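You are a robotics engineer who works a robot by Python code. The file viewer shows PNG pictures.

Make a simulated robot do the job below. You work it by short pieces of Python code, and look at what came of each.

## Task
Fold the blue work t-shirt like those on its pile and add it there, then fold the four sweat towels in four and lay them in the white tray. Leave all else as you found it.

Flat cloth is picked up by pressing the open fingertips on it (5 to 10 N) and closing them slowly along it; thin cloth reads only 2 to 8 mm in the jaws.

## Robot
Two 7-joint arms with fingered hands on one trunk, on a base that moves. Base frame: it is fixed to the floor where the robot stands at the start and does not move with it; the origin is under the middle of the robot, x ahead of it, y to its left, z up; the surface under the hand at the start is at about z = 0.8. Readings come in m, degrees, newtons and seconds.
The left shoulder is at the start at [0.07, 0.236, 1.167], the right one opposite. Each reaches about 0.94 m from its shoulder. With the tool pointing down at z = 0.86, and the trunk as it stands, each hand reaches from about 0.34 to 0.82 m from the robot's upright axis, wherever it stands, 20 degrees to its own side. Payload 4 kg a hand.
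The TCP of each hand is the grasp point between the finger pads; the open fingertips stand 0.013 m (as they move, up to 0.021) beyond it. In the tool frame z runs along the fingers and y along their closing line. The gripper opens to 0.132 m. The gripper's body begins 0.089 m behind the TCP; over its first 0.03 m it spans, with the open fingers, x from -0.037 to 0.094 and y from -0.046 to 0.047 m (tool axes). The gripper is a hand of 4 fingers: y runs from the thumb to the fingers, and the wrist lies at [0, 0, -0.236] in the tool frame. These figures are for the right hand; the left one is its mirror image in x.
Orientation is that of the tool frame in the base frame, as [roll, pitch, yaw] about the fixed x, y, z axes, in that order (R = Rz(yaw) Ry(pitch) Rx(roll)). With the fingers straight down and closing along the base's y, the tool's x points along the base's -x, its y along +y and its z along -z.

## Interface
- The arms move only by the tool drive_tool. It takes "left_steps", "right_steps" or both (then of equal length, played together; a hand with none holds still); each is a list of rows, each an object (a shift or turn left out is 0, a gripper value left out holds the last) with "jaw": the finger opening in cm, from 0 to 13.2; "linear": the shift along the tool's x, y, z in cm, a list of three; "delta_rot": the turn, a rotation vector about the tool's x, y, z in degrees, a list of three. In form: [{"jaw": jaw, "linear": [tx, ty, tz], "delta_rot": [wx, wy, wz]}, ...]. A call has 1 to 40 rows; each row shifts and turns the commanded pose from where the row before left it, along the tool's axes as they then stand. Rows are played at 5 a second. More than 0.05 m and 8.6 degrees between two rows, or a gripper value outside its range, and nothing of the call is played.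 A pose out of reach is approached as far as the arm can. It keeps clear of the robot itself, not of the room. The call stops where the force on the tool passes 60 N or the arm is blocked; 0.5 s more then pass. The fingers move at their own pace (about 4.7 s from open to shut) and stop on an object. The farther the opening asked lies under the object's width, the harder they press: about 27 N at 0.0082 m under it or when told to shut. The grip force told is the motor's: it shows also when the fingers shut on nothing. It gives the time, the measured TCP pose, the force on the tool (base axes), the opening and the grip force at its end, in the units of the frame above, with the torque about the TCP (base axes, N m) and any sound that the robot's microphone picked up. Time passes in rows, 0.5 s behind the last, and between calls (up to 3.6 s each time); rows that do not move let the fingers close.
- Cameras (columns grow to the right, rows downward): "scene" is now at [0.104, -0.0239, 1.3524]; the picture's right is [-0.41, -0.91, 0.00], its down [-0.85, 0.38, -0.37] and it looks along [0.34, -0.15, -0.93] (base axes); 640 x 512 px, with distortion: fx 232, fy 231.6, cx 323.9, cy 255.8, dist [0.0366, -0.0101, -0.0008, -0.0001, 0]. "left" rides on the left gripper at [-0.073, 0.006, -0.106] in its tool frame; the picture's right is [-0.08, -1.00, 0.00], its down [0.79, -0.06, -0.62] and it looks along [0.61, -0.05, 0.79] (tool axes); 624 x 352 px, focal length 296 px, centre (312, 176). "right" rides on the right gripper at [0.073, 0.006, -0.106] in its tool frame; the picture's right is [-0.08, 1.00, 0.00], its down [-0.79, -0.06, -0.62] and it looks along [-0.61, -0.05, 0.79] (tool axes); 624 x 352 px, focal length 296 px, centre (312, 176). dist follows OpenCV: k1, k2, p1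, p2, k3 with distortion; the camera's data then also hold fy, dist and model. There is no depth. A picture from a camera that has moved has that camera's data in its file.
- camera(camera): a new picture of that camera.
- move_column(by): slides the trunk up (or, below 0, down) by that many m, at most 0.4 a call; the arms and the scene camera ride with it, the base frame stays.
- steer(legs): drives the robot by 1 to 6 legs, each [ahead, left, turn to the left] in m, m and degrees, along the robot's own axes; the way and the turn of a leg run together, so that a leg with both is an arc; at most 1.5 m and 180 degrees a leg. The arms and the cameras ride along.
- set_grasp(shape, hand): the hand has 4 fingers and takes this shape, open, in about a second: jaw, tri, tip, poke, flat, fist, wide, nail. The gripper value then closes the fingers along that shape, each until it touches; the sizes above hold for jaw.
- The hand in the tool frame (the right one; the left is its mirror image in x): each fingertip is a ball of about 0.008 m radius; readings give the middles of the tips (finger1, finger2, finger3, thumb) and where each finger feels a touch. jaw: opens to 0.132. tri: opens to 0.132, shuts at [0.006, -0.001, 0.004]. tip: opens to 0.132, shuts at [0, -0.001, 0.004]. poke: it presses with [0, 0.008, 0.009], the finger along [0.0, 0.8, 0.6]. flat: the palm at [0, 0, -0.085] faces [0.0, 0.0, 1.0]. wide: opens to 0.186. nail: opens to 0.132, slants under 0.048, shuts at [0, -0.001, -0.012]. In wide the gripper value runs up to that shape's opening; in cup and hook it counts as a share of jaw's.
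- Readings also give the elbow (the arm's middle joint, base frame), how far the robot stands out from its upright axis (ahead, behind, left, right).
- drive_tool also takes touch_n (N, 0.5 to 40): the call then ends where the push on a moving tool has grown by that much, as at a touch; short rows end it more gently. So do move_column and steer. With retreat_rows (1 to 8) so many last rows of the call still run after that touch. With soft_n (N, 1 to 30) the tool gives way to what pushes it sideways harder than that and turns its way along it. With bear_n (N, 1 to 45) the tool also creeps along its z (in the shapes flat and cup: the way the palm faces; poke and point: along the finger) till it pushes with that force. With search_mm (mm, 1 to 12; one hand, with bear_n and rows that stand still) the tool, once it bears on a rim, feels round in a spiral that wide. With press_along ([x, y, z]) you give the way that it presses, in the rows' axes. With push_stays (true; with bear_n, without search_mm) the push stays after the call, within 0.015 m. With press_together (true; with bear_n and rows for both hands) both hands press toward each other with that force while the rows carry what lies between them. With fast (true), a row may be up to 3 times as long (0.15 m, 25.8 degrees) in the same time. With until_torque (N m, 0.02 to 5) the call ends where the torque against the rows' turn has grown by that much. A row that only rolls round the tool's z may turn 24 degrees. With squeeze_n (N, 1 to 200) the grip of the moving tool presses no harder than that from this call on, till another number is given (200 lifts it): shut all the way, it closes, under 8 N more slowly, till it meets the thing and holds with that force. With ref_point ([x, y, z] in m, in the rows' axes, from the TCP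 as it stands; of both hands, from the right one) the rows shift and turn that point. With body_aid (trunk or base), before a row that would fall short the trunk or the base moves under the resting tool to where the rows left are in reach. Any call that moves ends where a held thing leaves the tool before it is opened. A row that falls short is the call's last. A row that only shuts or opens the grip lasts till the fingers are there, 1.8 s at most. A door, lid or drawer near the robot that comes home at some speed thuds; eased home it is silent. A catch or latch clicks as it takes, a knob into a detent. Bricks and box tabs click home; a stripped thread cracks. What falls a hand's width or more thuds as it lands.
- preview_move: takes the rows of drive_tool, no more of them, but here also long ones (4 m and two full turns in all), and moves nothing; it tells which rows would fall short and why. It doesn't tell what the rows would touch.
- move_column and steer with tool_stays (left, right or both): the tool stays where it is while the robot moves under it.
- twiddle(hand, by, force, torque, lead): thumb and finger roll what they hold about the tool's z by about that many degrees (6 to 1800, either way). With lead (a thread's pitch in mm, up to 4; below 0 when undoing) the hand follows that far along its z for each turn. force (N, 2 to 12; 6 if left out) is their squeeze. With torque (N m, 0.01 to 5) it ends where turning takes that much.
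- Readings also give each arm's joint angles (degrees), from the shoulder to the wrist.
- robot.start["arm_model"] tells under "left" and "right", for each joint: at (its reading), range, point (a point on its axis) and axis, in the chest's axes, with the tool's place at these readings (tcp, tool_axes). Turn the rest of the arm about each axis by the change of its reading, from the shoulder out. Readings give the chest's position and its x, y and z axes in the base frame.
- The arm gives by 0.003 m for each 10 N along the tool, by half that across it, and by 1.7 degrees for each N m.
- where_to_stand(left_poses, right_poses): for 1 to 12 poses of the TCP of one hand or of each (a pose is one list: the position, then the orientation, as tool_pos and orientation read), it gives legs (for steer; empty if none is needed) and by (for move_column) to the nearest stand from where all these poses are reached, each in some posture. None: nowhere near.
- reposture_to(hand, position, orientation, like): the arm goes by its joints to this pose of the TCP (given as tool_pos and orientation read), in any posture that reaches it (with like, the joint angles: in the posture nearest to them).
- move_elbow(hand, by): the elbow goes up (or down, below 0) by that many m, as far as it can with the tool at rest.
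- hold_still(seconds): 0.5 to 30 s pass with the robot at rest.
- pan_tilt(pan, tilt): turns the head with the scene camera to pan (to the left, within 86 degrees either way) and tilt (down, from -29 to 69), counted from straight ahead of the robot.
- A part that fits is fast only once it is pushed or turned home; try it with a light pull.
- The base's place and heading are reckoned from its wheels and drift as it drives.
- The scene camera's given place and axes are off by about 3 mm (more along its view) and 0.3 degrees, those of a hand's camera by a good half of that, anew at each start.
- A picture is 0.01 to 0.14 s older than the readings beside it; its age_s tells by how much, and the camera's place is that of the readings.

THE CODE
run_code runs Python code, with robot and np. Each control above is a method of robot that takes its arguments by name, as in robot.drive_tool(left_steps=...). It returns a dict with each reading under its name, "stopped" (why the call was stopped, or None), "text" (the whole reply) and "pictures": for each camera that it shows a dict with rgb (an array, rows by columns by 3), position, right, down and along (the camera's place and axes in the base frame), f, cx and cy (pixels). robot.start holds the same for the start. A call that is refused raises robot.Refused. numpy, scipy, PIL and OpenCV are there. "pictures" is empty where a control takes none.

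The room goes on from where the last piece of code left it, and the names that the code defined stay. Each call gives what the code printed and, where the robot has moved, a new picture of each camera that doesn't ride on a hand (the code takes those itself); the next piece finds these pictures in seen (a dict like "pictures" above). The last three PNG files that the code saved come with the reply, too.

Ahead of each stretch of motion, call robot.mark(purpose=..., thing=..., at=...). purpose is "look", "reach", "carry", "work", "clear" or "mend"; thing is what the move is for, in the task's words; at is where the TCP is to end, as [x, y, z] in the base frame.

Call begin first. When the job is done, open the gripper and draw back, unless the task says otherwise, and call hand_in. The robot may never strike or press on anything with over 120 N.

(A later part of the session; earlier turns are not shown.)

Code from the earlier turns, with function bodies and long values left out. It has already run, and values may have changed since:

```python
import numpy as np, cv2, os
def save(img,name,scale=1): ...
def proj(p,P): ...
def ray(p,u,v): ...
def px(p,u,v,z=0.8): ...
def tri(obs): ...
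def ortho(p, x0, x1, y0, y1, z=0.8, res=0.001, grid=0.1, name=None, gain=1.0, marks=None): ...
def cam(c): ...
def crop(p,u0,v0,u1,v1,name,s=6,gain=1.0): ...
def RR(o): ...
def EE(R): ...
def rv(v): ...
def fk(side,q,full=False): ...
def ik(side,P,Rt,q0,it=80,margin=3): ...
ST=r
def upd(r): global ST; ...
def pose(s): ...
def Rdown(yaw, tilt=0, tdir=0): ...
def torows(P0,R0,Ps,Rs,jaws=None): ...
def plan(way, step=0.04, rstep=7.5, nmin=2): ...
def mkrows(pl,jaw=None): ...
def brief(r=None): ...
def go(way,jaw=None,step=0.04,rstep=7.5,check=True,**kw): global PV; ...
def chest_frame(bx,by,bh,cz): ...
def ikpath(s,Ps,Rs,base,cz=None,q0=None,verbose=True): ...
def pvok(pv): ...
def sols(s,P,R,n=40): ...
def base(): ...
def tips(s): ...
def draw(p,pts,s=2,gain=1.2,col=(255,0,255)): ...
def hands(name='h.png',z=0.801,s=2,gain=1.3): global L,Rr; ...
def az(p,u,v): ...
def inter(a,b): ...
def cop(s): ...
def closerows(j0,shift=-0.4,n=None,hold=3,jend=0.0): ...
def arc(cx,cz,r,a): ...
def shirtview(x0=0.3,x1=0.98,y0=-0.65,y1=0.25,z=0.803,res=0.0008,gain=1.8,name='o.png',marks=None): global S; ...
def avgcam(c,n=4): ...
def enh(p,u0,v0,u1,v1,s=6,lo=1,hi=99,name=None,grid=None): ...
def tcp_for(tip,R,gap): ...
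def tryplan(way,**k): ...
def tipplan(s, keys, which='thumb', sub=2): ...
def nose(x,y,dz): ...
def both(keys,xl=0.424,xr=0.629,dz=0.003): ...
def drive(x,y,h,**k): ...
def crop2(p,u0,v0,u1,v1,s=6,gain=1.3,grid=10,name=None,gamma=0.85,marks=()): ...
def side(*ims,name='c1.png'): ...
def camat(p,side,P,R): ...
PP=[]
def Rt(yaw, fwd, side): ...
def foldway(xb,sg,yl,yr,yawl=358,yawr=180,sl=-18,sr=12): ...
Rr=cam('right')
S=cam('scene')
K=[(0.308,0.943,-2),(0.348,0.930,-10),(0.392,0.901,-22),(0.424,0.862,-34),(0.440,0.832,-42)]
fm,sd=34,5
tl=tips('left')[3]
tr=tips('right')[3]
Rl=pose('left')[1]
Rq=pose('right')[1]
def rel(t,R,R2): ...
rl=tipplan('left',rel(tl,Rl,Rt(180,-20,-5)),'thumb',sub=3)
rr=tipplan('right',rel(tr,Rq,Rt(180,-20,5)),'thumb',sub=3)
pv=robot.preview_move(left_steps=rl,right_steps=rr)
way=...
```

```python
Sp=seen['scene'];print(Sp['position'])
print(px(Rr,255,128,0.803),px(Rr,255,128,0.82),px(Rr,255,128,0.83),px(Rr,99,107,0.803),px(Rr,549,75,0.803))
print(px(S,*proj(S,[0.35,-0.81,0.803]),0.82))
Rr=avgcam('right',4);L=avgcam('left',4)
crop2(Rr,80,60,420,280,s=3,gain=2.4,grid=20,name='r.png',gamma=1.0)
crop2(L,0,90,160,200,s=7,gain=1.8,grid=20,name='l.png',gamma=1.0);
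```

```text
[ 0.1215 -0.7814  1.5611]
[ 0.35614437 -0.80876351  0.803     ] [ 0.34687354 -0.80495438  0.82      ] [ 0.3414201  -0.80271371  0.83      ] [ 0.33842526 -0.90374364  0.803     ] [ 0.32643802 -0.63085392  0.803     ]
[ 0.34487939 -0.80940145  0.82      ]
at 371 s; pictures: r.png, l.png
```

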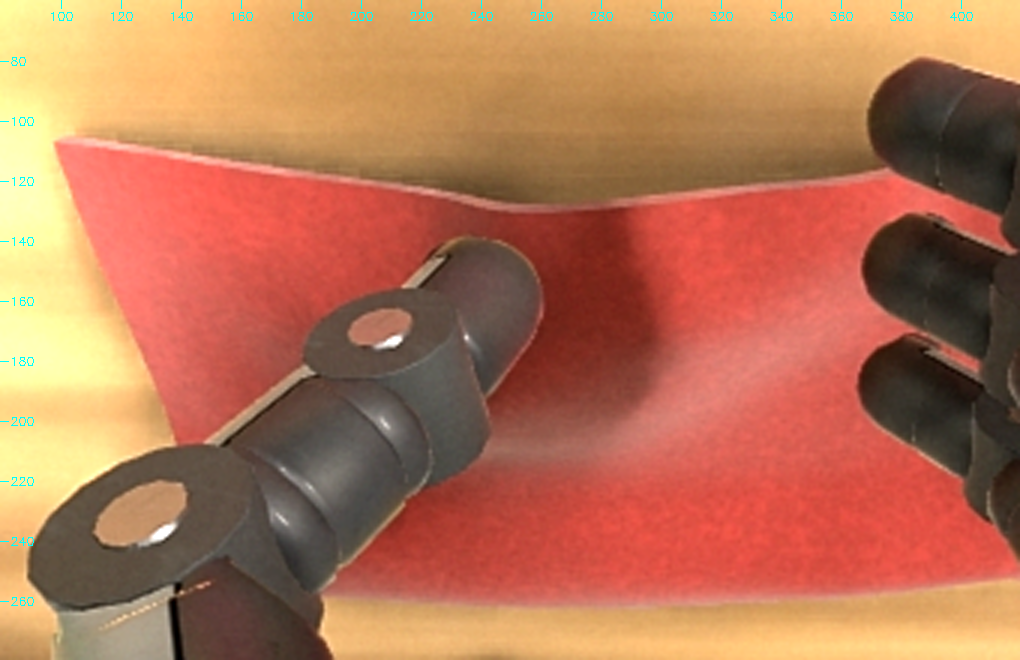

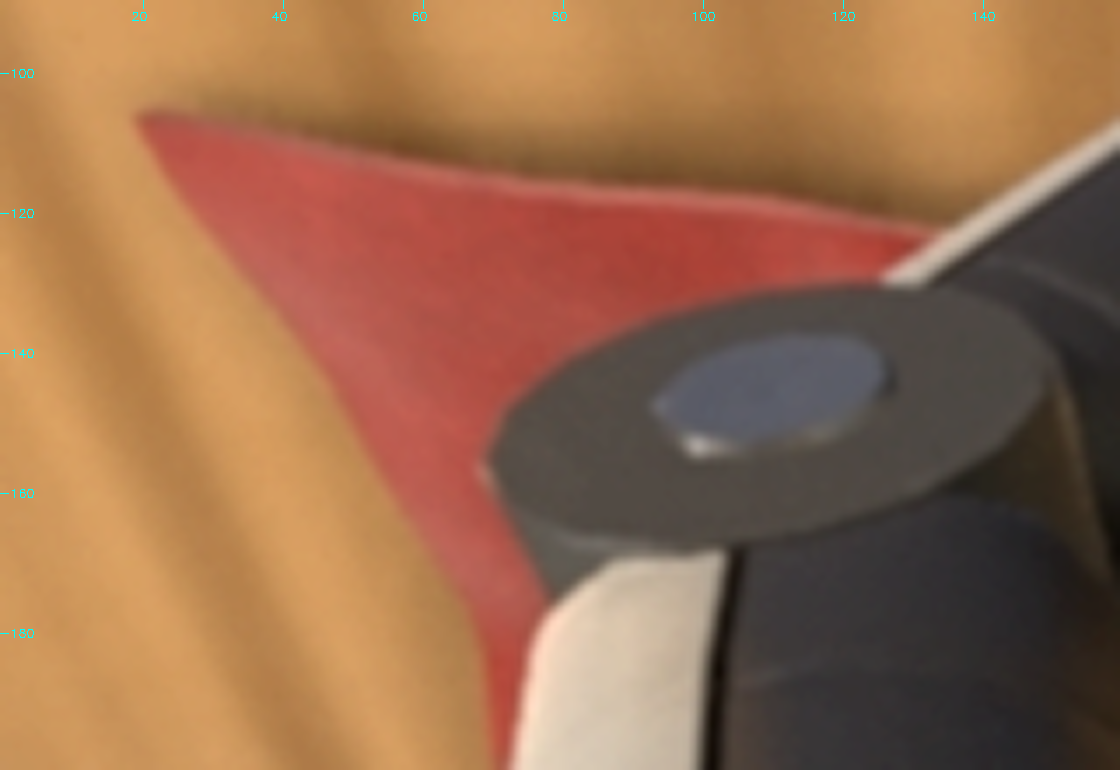

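```python
L=avgcam('left',6);Rr=avgcam('right',6)
crop2(L,230,175,430,320,s=6,gain=1.15,grid=20,name='l.png',gamma=1.2)
crop2(Rr,205,270,405,352,s=6,gain=1.1,grid=20,name='r.png',gamma=1.2)
crop2(PP[0][0],400,250,500,335,s=10,gain=1.3,grid=10,name='c.png',gamma=1.1);
```

```text
at 371 s; pictures: l.png, r.png, c.png
```

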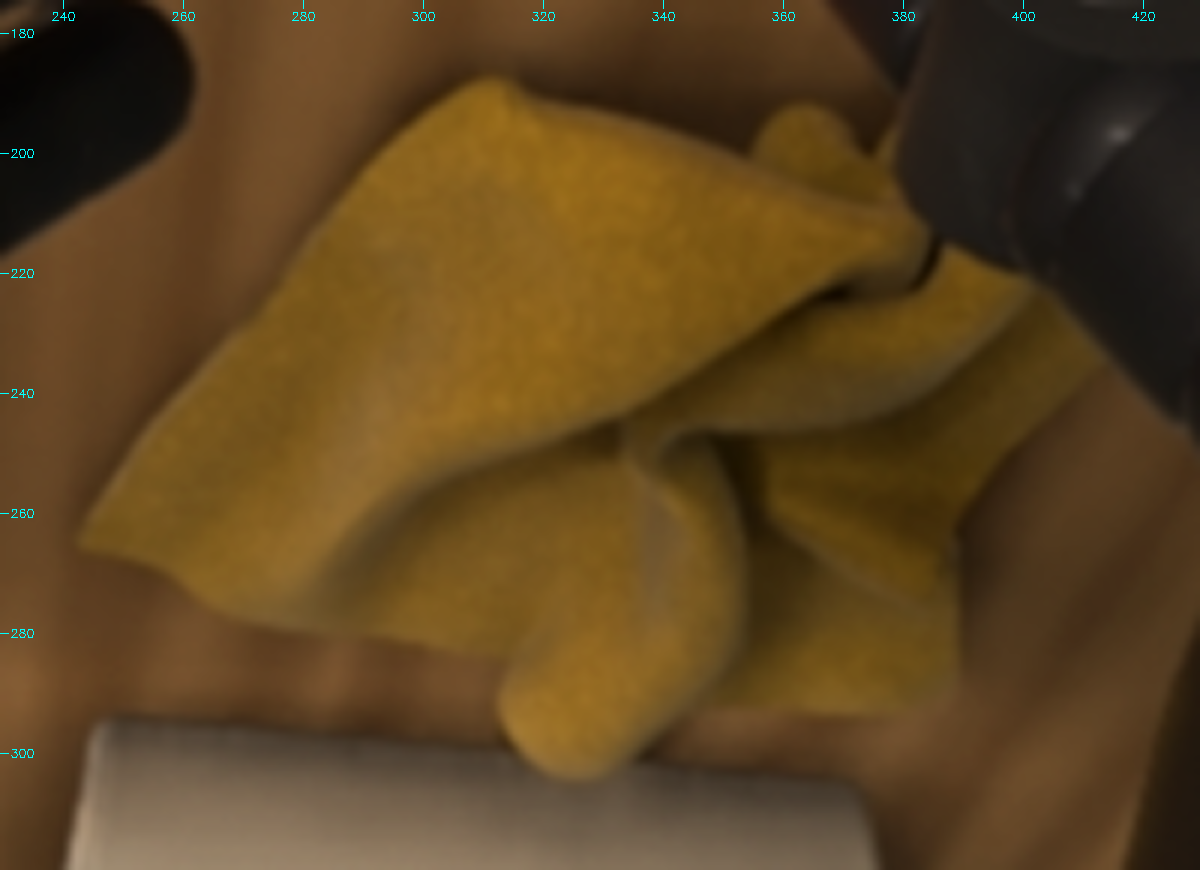

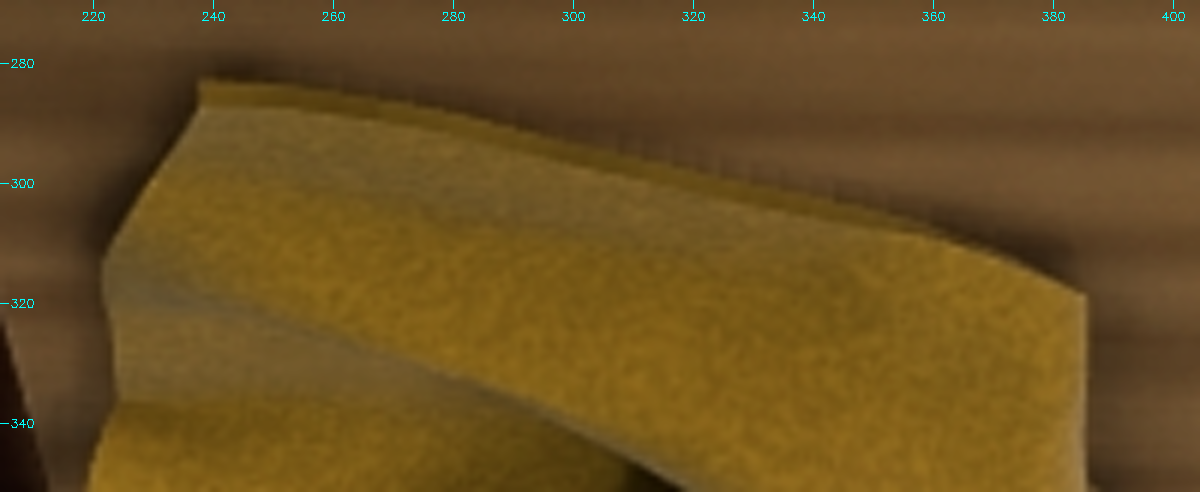

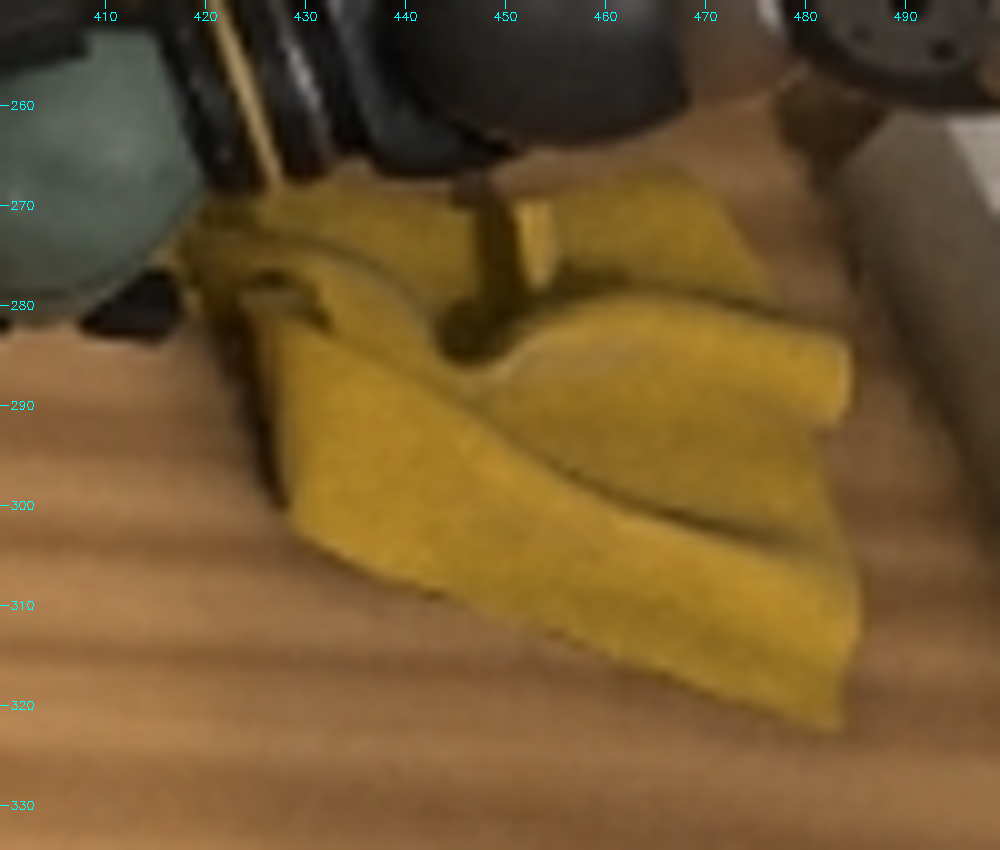

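```python
print('A',px(L,243,265,0.803),px(Rr,238,286,0.804),'B',px(L,388,292,0.803),'tray',px(L,246,295,0.8),px(L,372,306,0.8))
for b_ in ((0.10,-0.80,0),(0.12,-0.84,0),(0.12,-0.82,-10)):
    print(b_)
    q,_=ikpath('left',[[0.69,-0.62,0.95],[0.72,-0.78,0.92],[0.737,-0.862,0.815],[0.73,-0.83,1.0],[0.62,-0.66,1.13]],[Rdown(185),Rdown(130),Rdown(88),Rdown(100),Rdown(180)],b_)
    q,_=ikpath('right',[[0.56,-0.83,0.82],[0.56,-0.85,1.0],[0.62,-0.88,1.13]],[Rdown(72),Rdown(95),Rdown(180)],b_)
print(robot.where_to_stand(left_poses=[[0.737,-0.862,0.815]+[float(x) for x in EE(Rdown(88))]],right_poses=[[0.56,-0.83,0.82]+[float(x) for x in EE(Rdown(72))]])['text'])
```

```text
A [ 0.52828741 -0.84962379  0.803     ] [ 0.53910903 -0.85301079  0.804     ] B [ 0.75417957 -0.88477819  0.803     ] tray [ 0.53383386 -0.934685    0.8       ] [ 0.74352788 -0.9355978   0.8       ]
(0.1, -0.8, 0)
left [ 0.69 -0.62  0.95] [  96.   25. -118.   81.  -65.    9.  -29.] 0.0
left [ 0.72 -0.78  0.92] [  93.   -3. -128.   57.  -58.   22.  -74.] 0.0001
left [ 0.737 -0.862  0.815] [  77.  -20. -144.   30.  -46.   32. -112.] 0.025
left [ 0.73 -0.83  1.  ] [  99.  -11. -127.   51.  -64.   31. -104.] 0.0001
left [ 0.62 -0.66  1.13] [ 113.   30. -107.  103.  -81.   18.  -19.] 0.0001
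right [ 0.56 -0.83  0.82] [  76.   11. -113.   86.  -63.  -12.   93.] 0.0
right [ 0.56 -0.85  1.  ] [  96.   19. -105.  106.  -76.    2.   82.] 0.0
right [ 0.62 -0.88  1.13] [ 114.   20. -108.   99.  -77.   21.  -13.] 0.0
(0.12, -0.84, 0)
left [ 0.69 -0.62  0.95] [  97.   32. -119.   87.  -65.    7.  -30.] 0.0
left [ 0.72 -0.78  0.92] [  95.    5. -126.   69.  -58.   16.  -73.] 0.0
left [ 0.737 -0.862  0.815] [  77.  -18. -144.   31.  -48.   32. -114.] 0.0001
left [ 0.73 -0.83  1.  ] [ 101.   -1. -122.   65.  -65.   23. -102.] 0.0
left [ 0.62 -0.66  1.13] [ 115.   37. -108.  109.  -81.   18.  -19.] 0.0
right [ 0.56 -0.83  0.82] [  75.    6. -112.   85.  -65.  -13.   97.] 0.0
right [ 0.56 -0.85  1.  ] [  94.   13. -103.  106.  -77.    1.   87.] 0.0
right [ 0.62 -0.88  1.13] [ 113.   16. -105.  100.  -78.   20.   -7.] 0.0
(0.12, -0.82, -10)
left [ 0.69 -0.62  0.95] [  99.   46. -120.   97.  -65.    3.  -25.] 0.0
left [ 0.72 -0.78  0.92] [  95.   19. -124.   80.  -59.   11.  -68.] 0.0
left [ 0.737 -0.862  0.815] [  83.   -3. -138.   51.  -46.   22. -106.] 0.0
left [ 0.73 -0.83  1.  ] [ 105.   12. -127.   78.  -60.   21.  -92.] 0.0
left [ 0.62 -0.66  1.13] [ 121.   48. -113.  118.  -81.   18.  -13.] 0.0
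right [ 0.56 -0.83  0.82] [  75.   -4. -113.   77.  -65.  -10.   90.] 0.0
right [ 0.56 -0.85  1.  ] [  94.    4. -103.   98.  -77.    2.   79.] 0.0
right [ 0.62 -0.88  1.13] [ 114.    5. -106.   91.  -76.   24.  -14.] 0.0
legs: [[0.15, -0.075, 0.0], [0.0, 0.0, -15.0]]
by: -0.1
at 371 s; pictures: scene
```

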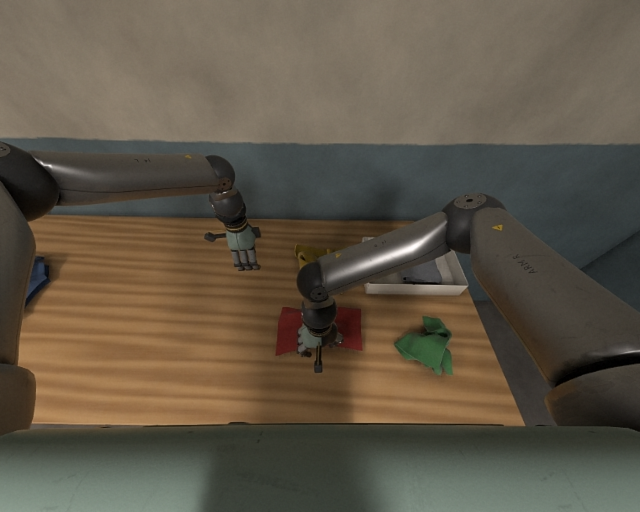

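```python
robot.mark(purpose='reach',thing='yellow sweat towel corners',at=[0.735,-0.86,0.82])
drive(0.12,-0.84,-10)
brief()
way={'left':[([0.735,-0.79,0.925],Rdown(125)),([0.727,-0.858,0.885],Rdown(86))],'right':[([0.51,-0.86,0.885],Rdown(79)),([0.566,-0.838,0.885],Rdown(72))]}
if tryplan(way):
    go(way,jaw=3.8)
brief()
L=cam('left');Rr=cam('right');S=cam('scene')
ims=[]
for s,p_ in (('left',L),('right',Rr)):
    t=tips(s);t[:,2]=0.803
    ims.append(ortho(p_,0.48,0.84,-0.98,-0.68,z=0.803,res=0.0004,grid=0.02,gain=1.2,marks=t))
save(np.hstack(ims),'o.png');hands(gain=1.2)
```

```text
t 373.0 stopped: None base [0.1251, -0.8423, -9.7] chest z 1.3569
  left [0.7396, -0.7121, 0.9498] [179.9, -0.2, -95.0] F [-0.2, 0.5, -0.1] gap 0.0438 grip 0.2 q [97.0, 31.7, -119.8, 83.3, -64.4, 8.9, -33.2]
  right [0.4614, -0.8878, 0.8701] [179.6, 0.1, 173.2] F [0.1, -0.1, 0.0] gap 0.0472 grip 0.1 q [79.6, 6.5, -112.7, 108.3, -69.9, -17.5, 97.9]
  * stops so far 1
13 every row is in reach
t 376.0 stopped: None base [0.1253, -0.8423, -9.7] chest z 1.3571
  left [0.7262, -0.8579, 0.8848] [-179.9, 0.0, 175.9] F [0.1, 0.4, 0.1] gap 0.0384 grip 0.0 q [91.0, 7.8, -126.6, 68.3, -55.7, 13.5, -110.0]
  right [0.566, -0.8376, 0.885] [-179.9, -0.2, 162.2] F [-0.2, 0.4, -0.3] gap 0.0388 grip 0.0 q [80.6, -3.3, -107.9, 82.9, -71.7, -7.1, 94.6]
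  * left joints allow a turn about the tool's z of [70.0, -300.0]
  * right joints allow a turn about the tool's z of [80.0, -220.0]
  * stops so far 1
at 376 s; pictures: scene, o.png, h.png
```

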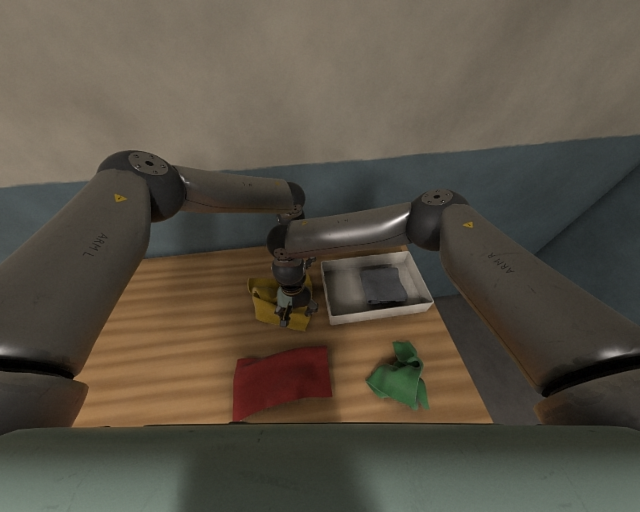

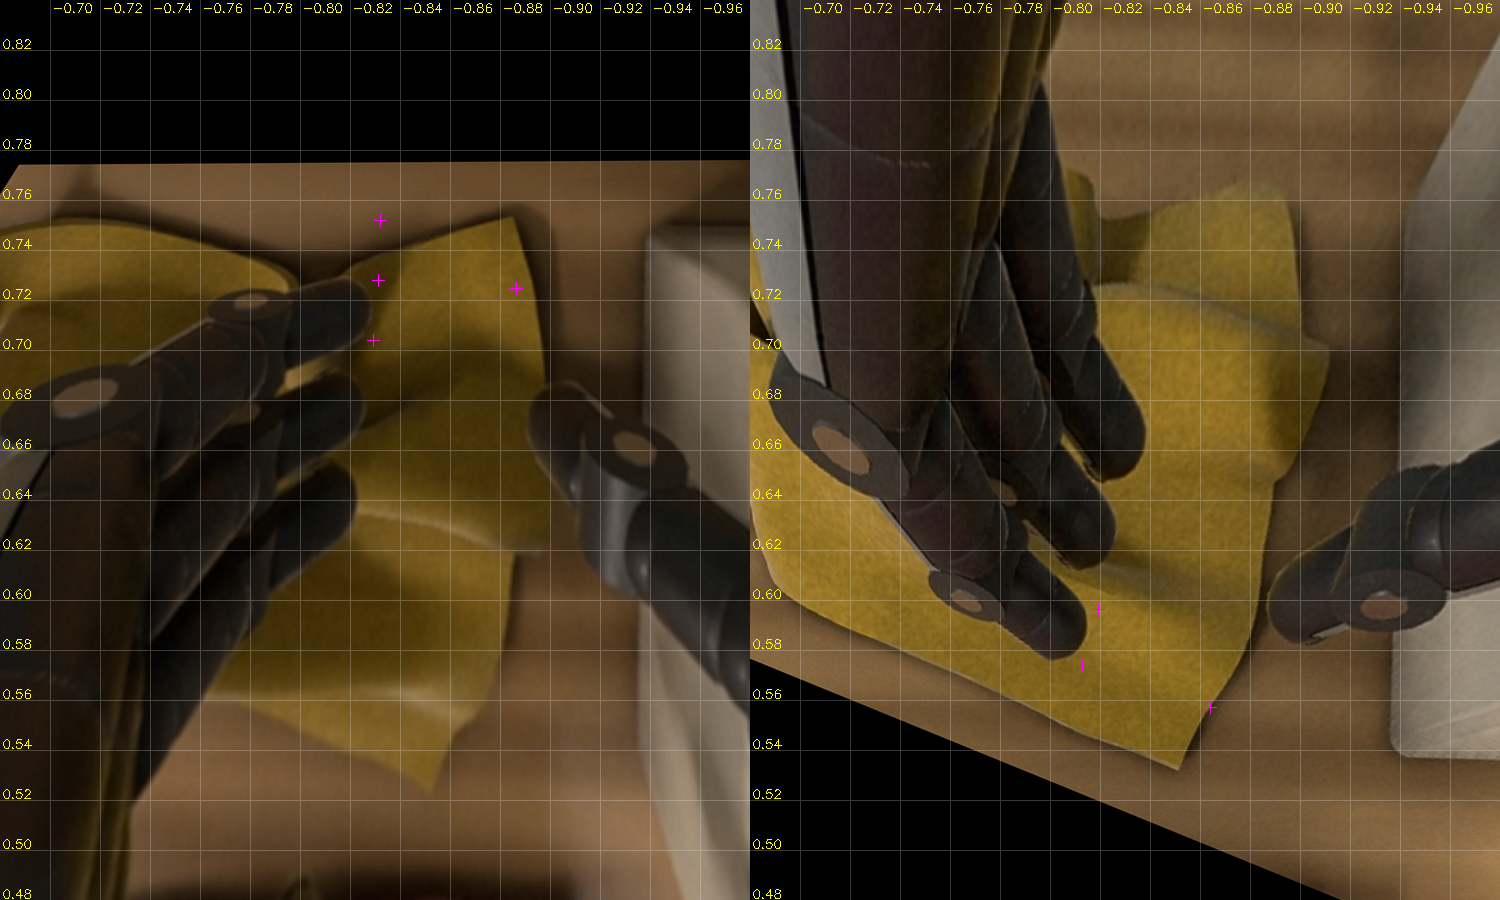

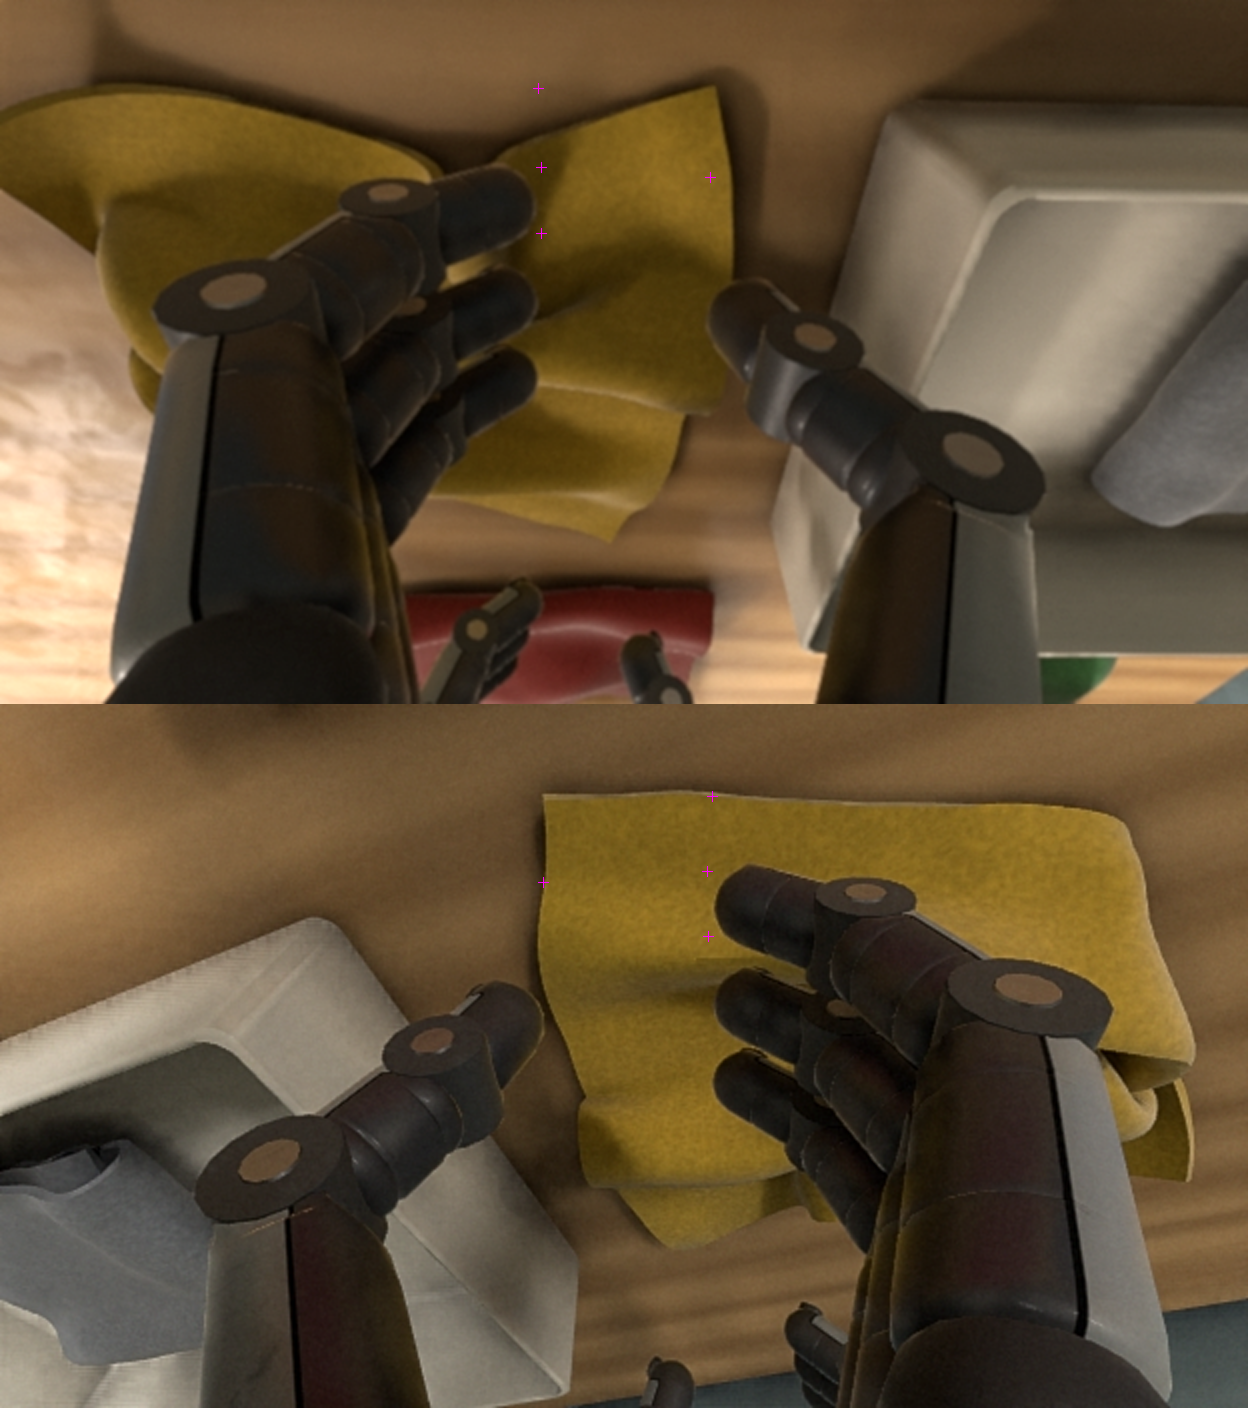

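```python
go({'left':[([0.7245,-0.868,0.85],Rdown(99)),([0.7235,-0.870,0.821],Rdown(102))],'right':[([0.563,-0.843,0.85],Rdown(69)),([0.562,-0.8445,0.824],Rdown(68))]},step=0.016,rstep=5)
print(ST['left_force'],ST['right_force'])
rows=[{}]*5+closerows(3.85,0.36)
upd(robot.drive_tool(left_steps=rows,right_steps=rows,bear_n=6,squeeze_n=10))
brief();print(ST['left_fingertips'],ST['right_fingertips'])
hands(z=None,gain=1.5)
```

```text
[0.0, 0.4, 0.0] [-0.2, 0.0, 0.2]
t 382.4 stopped: None base [0.1253, -0.8424, -9.7] chest z 1.3567
  left [0.7213, -0.8563, 0.8123] [179.6, 0.0, -167.9] F [-0.5, -0.2, 5.9] gap 0.0094 grip 10.5 q [81.0, 4.8, -126.0, 57.5, -53.9, 10.5, -99.1]
  right [0.5674, -0.8311, 0.8159] [179.7, 0.2, 157.8] F [0.4, -0.2, 5.9] gap 0.0108 grip 10.2 q [73.7, -6.3, -112.5, 73.2, -65.3, -10.1, 93.1]
  * left_mean force [-0.03, -0.39, 6.38]
  * right_mean force [0.35, -0.32, 6.37]
  * left joints allow a turn about the tool's z of [90.0, -360.0]
  * right joints allow a turn about the tool's z of [90.0, -290.0]
  * stops so far 1
[[-0.0233, 0.0093, 0.0036], [0.0001, 0.0125, 0.0039], [0.0236, 0.0095, 0.0047], [-0.0004, -0.0088, 0.002]] [[0.0227, 0.0081, 0.0036], [-0.0003, 0.0107, 0.0039], [-0.0241, 0.0089, 0.0038], [-0.0008, -0.0088, 0.0006]]
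at 382 s; pictures: scene, h.png
```

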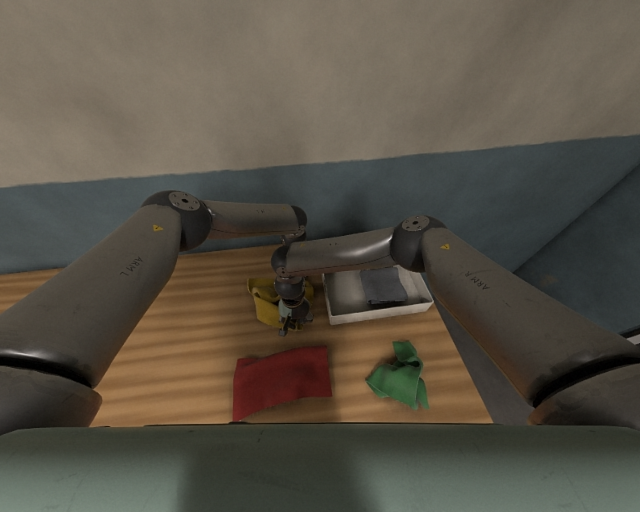

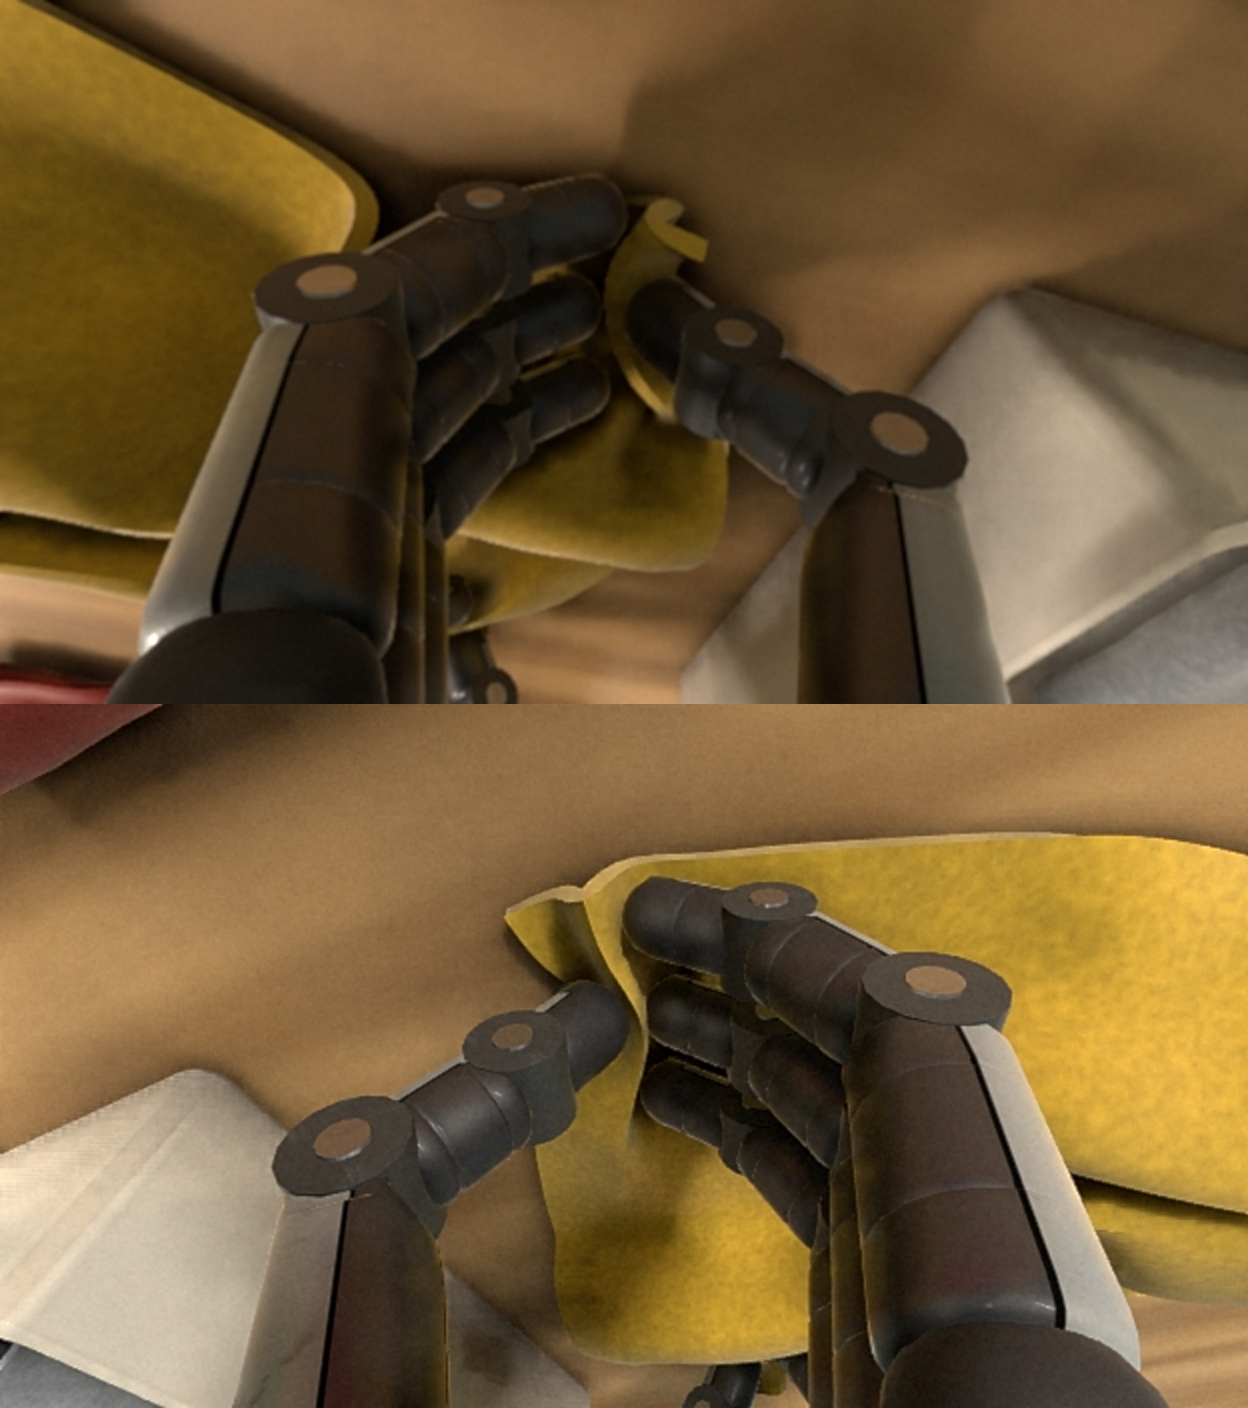

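```python
robot.mark(purpose='work',thing='yellow sweat towel (spread)',at=[0.60,-0.875,1.13])
way={'left':[([0.728,-0.85,0.87],Rdown(100)),([0.742,-0.82,0.97],Rdown(98))],'right':[([0.562,-0.828,0.873],Rdown(74)),([0.553,-0.825,0.973],Rdown(88))]}
go(way,step=0.02,rstep=5)
brief();hands(z=None,gain=1.4)
```

```text
t 385.1 stopped: None base [0.1253, -0.8423, -9.7] chest z 1.3585
  left [0.741, -0.8182, 0.967] [-179.7, 0.1, -172.0] F [-0.1, 0.7, -0.1] gap 0.0026 grip 10.3 q [98.6, 16.5, -121.4, 76.3, -63.2, 14.5, -101.2]
  right [0.5526, -0.8256, 0.9708] [-179.8, 0.1, 177.8] F [0.2, 0.2, -0.3] gap 0.0032 grip 10.6 q [94.7, -4.5, -108.6, 93.5, -71.0, 3.3, 90.3]
  * left joints allow a turn about the tool's z of [80.0, -280.0]
  * right joints allow a turn about the tool's z of [80.0, -210.0]
  * stops so far 1
at 385 s; pictures: scene, h.png
```

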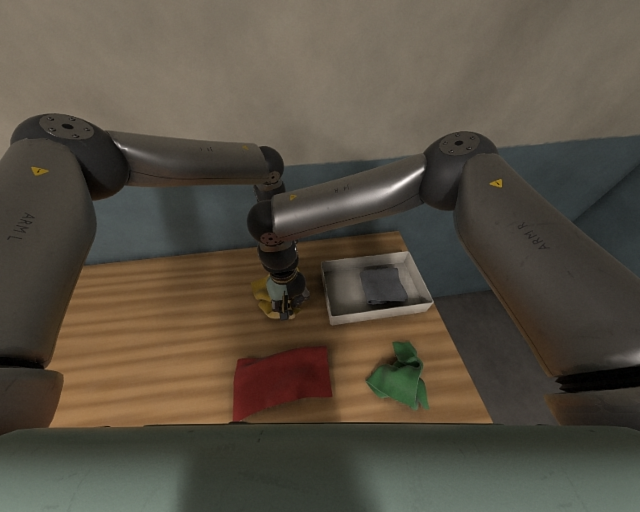

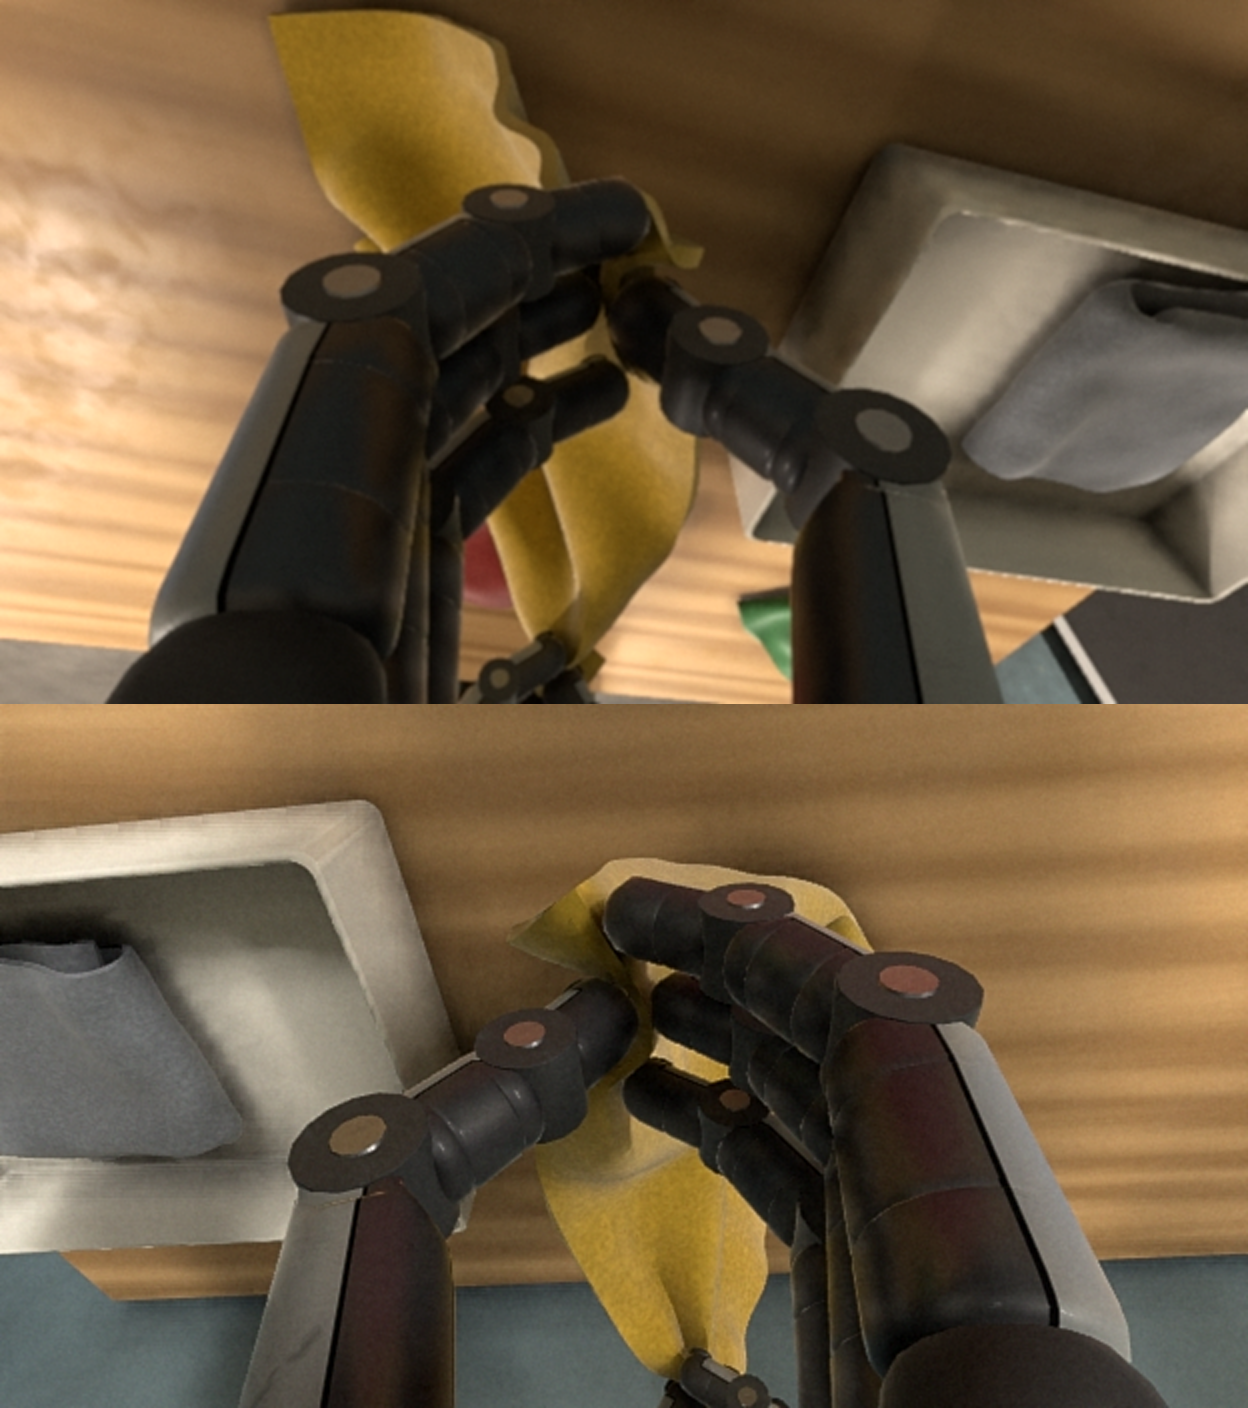

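```python
def pair(c,h,w,z,f,sl=6,dzr=0.003):
    # centre c, lay heading h (deg), spacing w, forward lean f
    d=np.array([np.cos(np.radians(h)),np.sin(np.radians(h))]);n=np.array([-d[1],d[0]]);c=np.array(c,float)
    def RR_(side):
        t=np.hypot(f,side);return Rdown(180+h,t,h+np.degrees(np.arctan2(side,f)))
    return (np.r_[c+n*w/2,z],RR_(-sl)),(np.r_[c-n*w/2,z+dzr],RR_(sl))
def pway(keys): 
    return {'left':[k[0] for k in keys],'right':[k[1] for k in keys]}
keys=[pair((0.64,-0.80),-70,0.2,1.05,0,3),pair((0.61,-0.775),-35,0.21,1.11,0),pair((0.565,-0.755),0,0.215,1.12,0)]
keys2=[pair((0.575,-0.755),0,0.215,1.08,0),pair((0.62,-0.755),0,0.215,1.035,-4),pair((0.69,-0.755),0,0.215,0.98,-6),pair((0.76,-0.755),0,0.215,0.94,0),pair((0.74,-0.755),0,0.215,0.905,12),pair((0.69,-0.755),0,0.215,0.875,26),pair((0.62,-0.755),0,0.215,0.835,44),pair((0.56,-0.755),0,0.215,0.86,40)]
tryplan(pway(keys));tryplan(pway(keys+keys2))
w=pway(keys+keys2)
for s in w: ikpath(s,[k[0] for k in w[s]],[k[1] for k in w[s]],base())
```

```text
14 every row is in reach
28 every row is in reach
left [ 0.734 -0.766  1.05 ] [ 107.   26. -118.   84.  -72.   20.  -94.] 0.0
left [ 0.67  -0.689  1.11 ] [ 113.   47. -111.  105.  -79.   19.  -58.] 0.0
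left [ 0.565 -0.648  1.12 ] [ 119.   64. -109.  132.  -81.   16.  -12.] 0.0
left [ 0.575 -0.648  1.08 ] [ 114.   63. -112.  130.  -77.   10.  -14.] 0.0
left [ 0.62  -0.648  1.035] [ 108.   57. -115.  115.  -73.   10.  -23.] 0.0
left [ 0.69  -0.648  0.98 ] [ 100.   47. -118.   94.  -67.   14.  -34.] 0.0
left [ 0.76  -0.648  0.94 ] [  95.   41. -120.   80.  -60.   12.  -40.] 0.0001
left [ 0.74  -0.648  0.905] [  91.   49. -120.   95.  -49.   -8.  -36.] 0.0
left [ 0.69  -0.648  0.875] [  85.   57. -125.  112.  -32.  -34.  -39.] 0.0
left [ 0.62  -0.648  0.835] [  69.   54. -144.  117.   37.  -57.  -83.] 0.0001
left [ 0.56  -0.648  0.86 ] [  66.   60. -144.  128.   47.  -59.  -96.] 0.0
right [ 0.546 -0.834  1.053] [ 105.   -0. -104.  104.  -72.    8.   75.] 0.0
right [ 0.55  -0.861  1.113] [ 112.    8. -102.  111.  -69.   14.   39.] 0.0
right [ 0.565 -0.862  1.123] [ 115.    8. -105.  106.  -65.   21.    0.] 0.0001
right [ 0.575 -0.862  1.083] [ 112.    7. -109.  104.  -63.   17.   -1.] 0.0
right [ 0.62  -0.862  1.038] [ 106.    1. -114.   88.  -61.   22.  -11.] 0.0
right [ 0.69  -0.862  0.983] [  99.   -9. -124.   62.  -59.   32.  -24.] 0.0
right [ 0.76  -0.862  0.943] [  91.  -19. -134.   38.  -53.   37.  -30.] 0.0
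right [ 0.74  -0.862  0.908] [  91.   -7. -124.   64.  -48.    6.  -23.] 0.0
right [ 0.69  -0.862  0.878] [  89.   -1. -127.   86.  -41.  -23.  -14.] 0.0
right [ 0.62  -0.862  0.838] [  81.   -4. -137.   98.  -35.  -59.   -6.] 0.0
right [ 0.56  -0.862  0.863] [  77.    1. -126.  108.  -53.  -63.    2.] 0.0
at 386 s; pictures: scene
```

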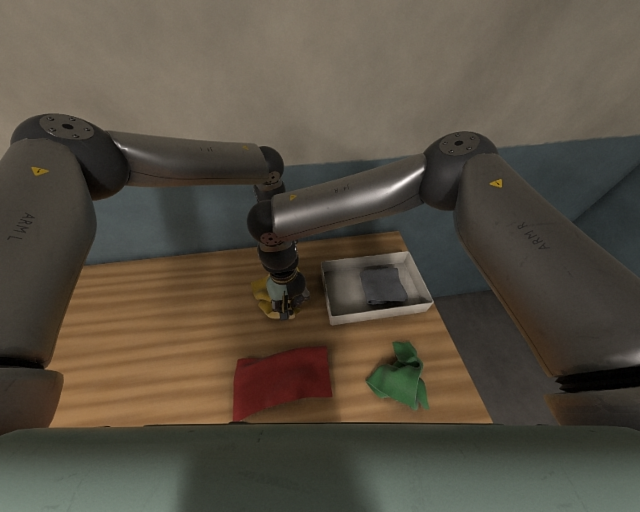

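```python
go(pway(keys),step=0.025,rstep=6)
brief();hands(z=None,gain=1.4)
S=cam('scene');crop2(S,180,190,360,360,s=5,gain=1.4,name='c.png',gamma=1.1,grid=20);
```

```text
t 389.5 stopped: None base [0.1253, -0.8423, -9.7] chest z 1.3566
  left [0.5656, -0.6468, 1.1196] [180.0, -6.1, -90.0] F [0.0, 0.2, -0.2] gap 0.0024 grip 10.2 q [127.0, 62.0, -118.5, 131.9, -76.4, 16.8, -11.9]
  right [0.5663, -0.8619, 1.1225] [179.8, 5.9, -89.9] F [0.0, 0.6, -0.1] gap 0.0002 grip 9.6 q [118.4, 7.3, -108.8, 105.4, -61.6, 23.4, 0.6]
  * left joints allow a turn about the tool's z of [160.0, -180.0]
  * right joints allow a turn about the tool's z of [170.0, -190.0]
  * stops so far 1
at 391 s; pictures: scene, h.png, c.png
```

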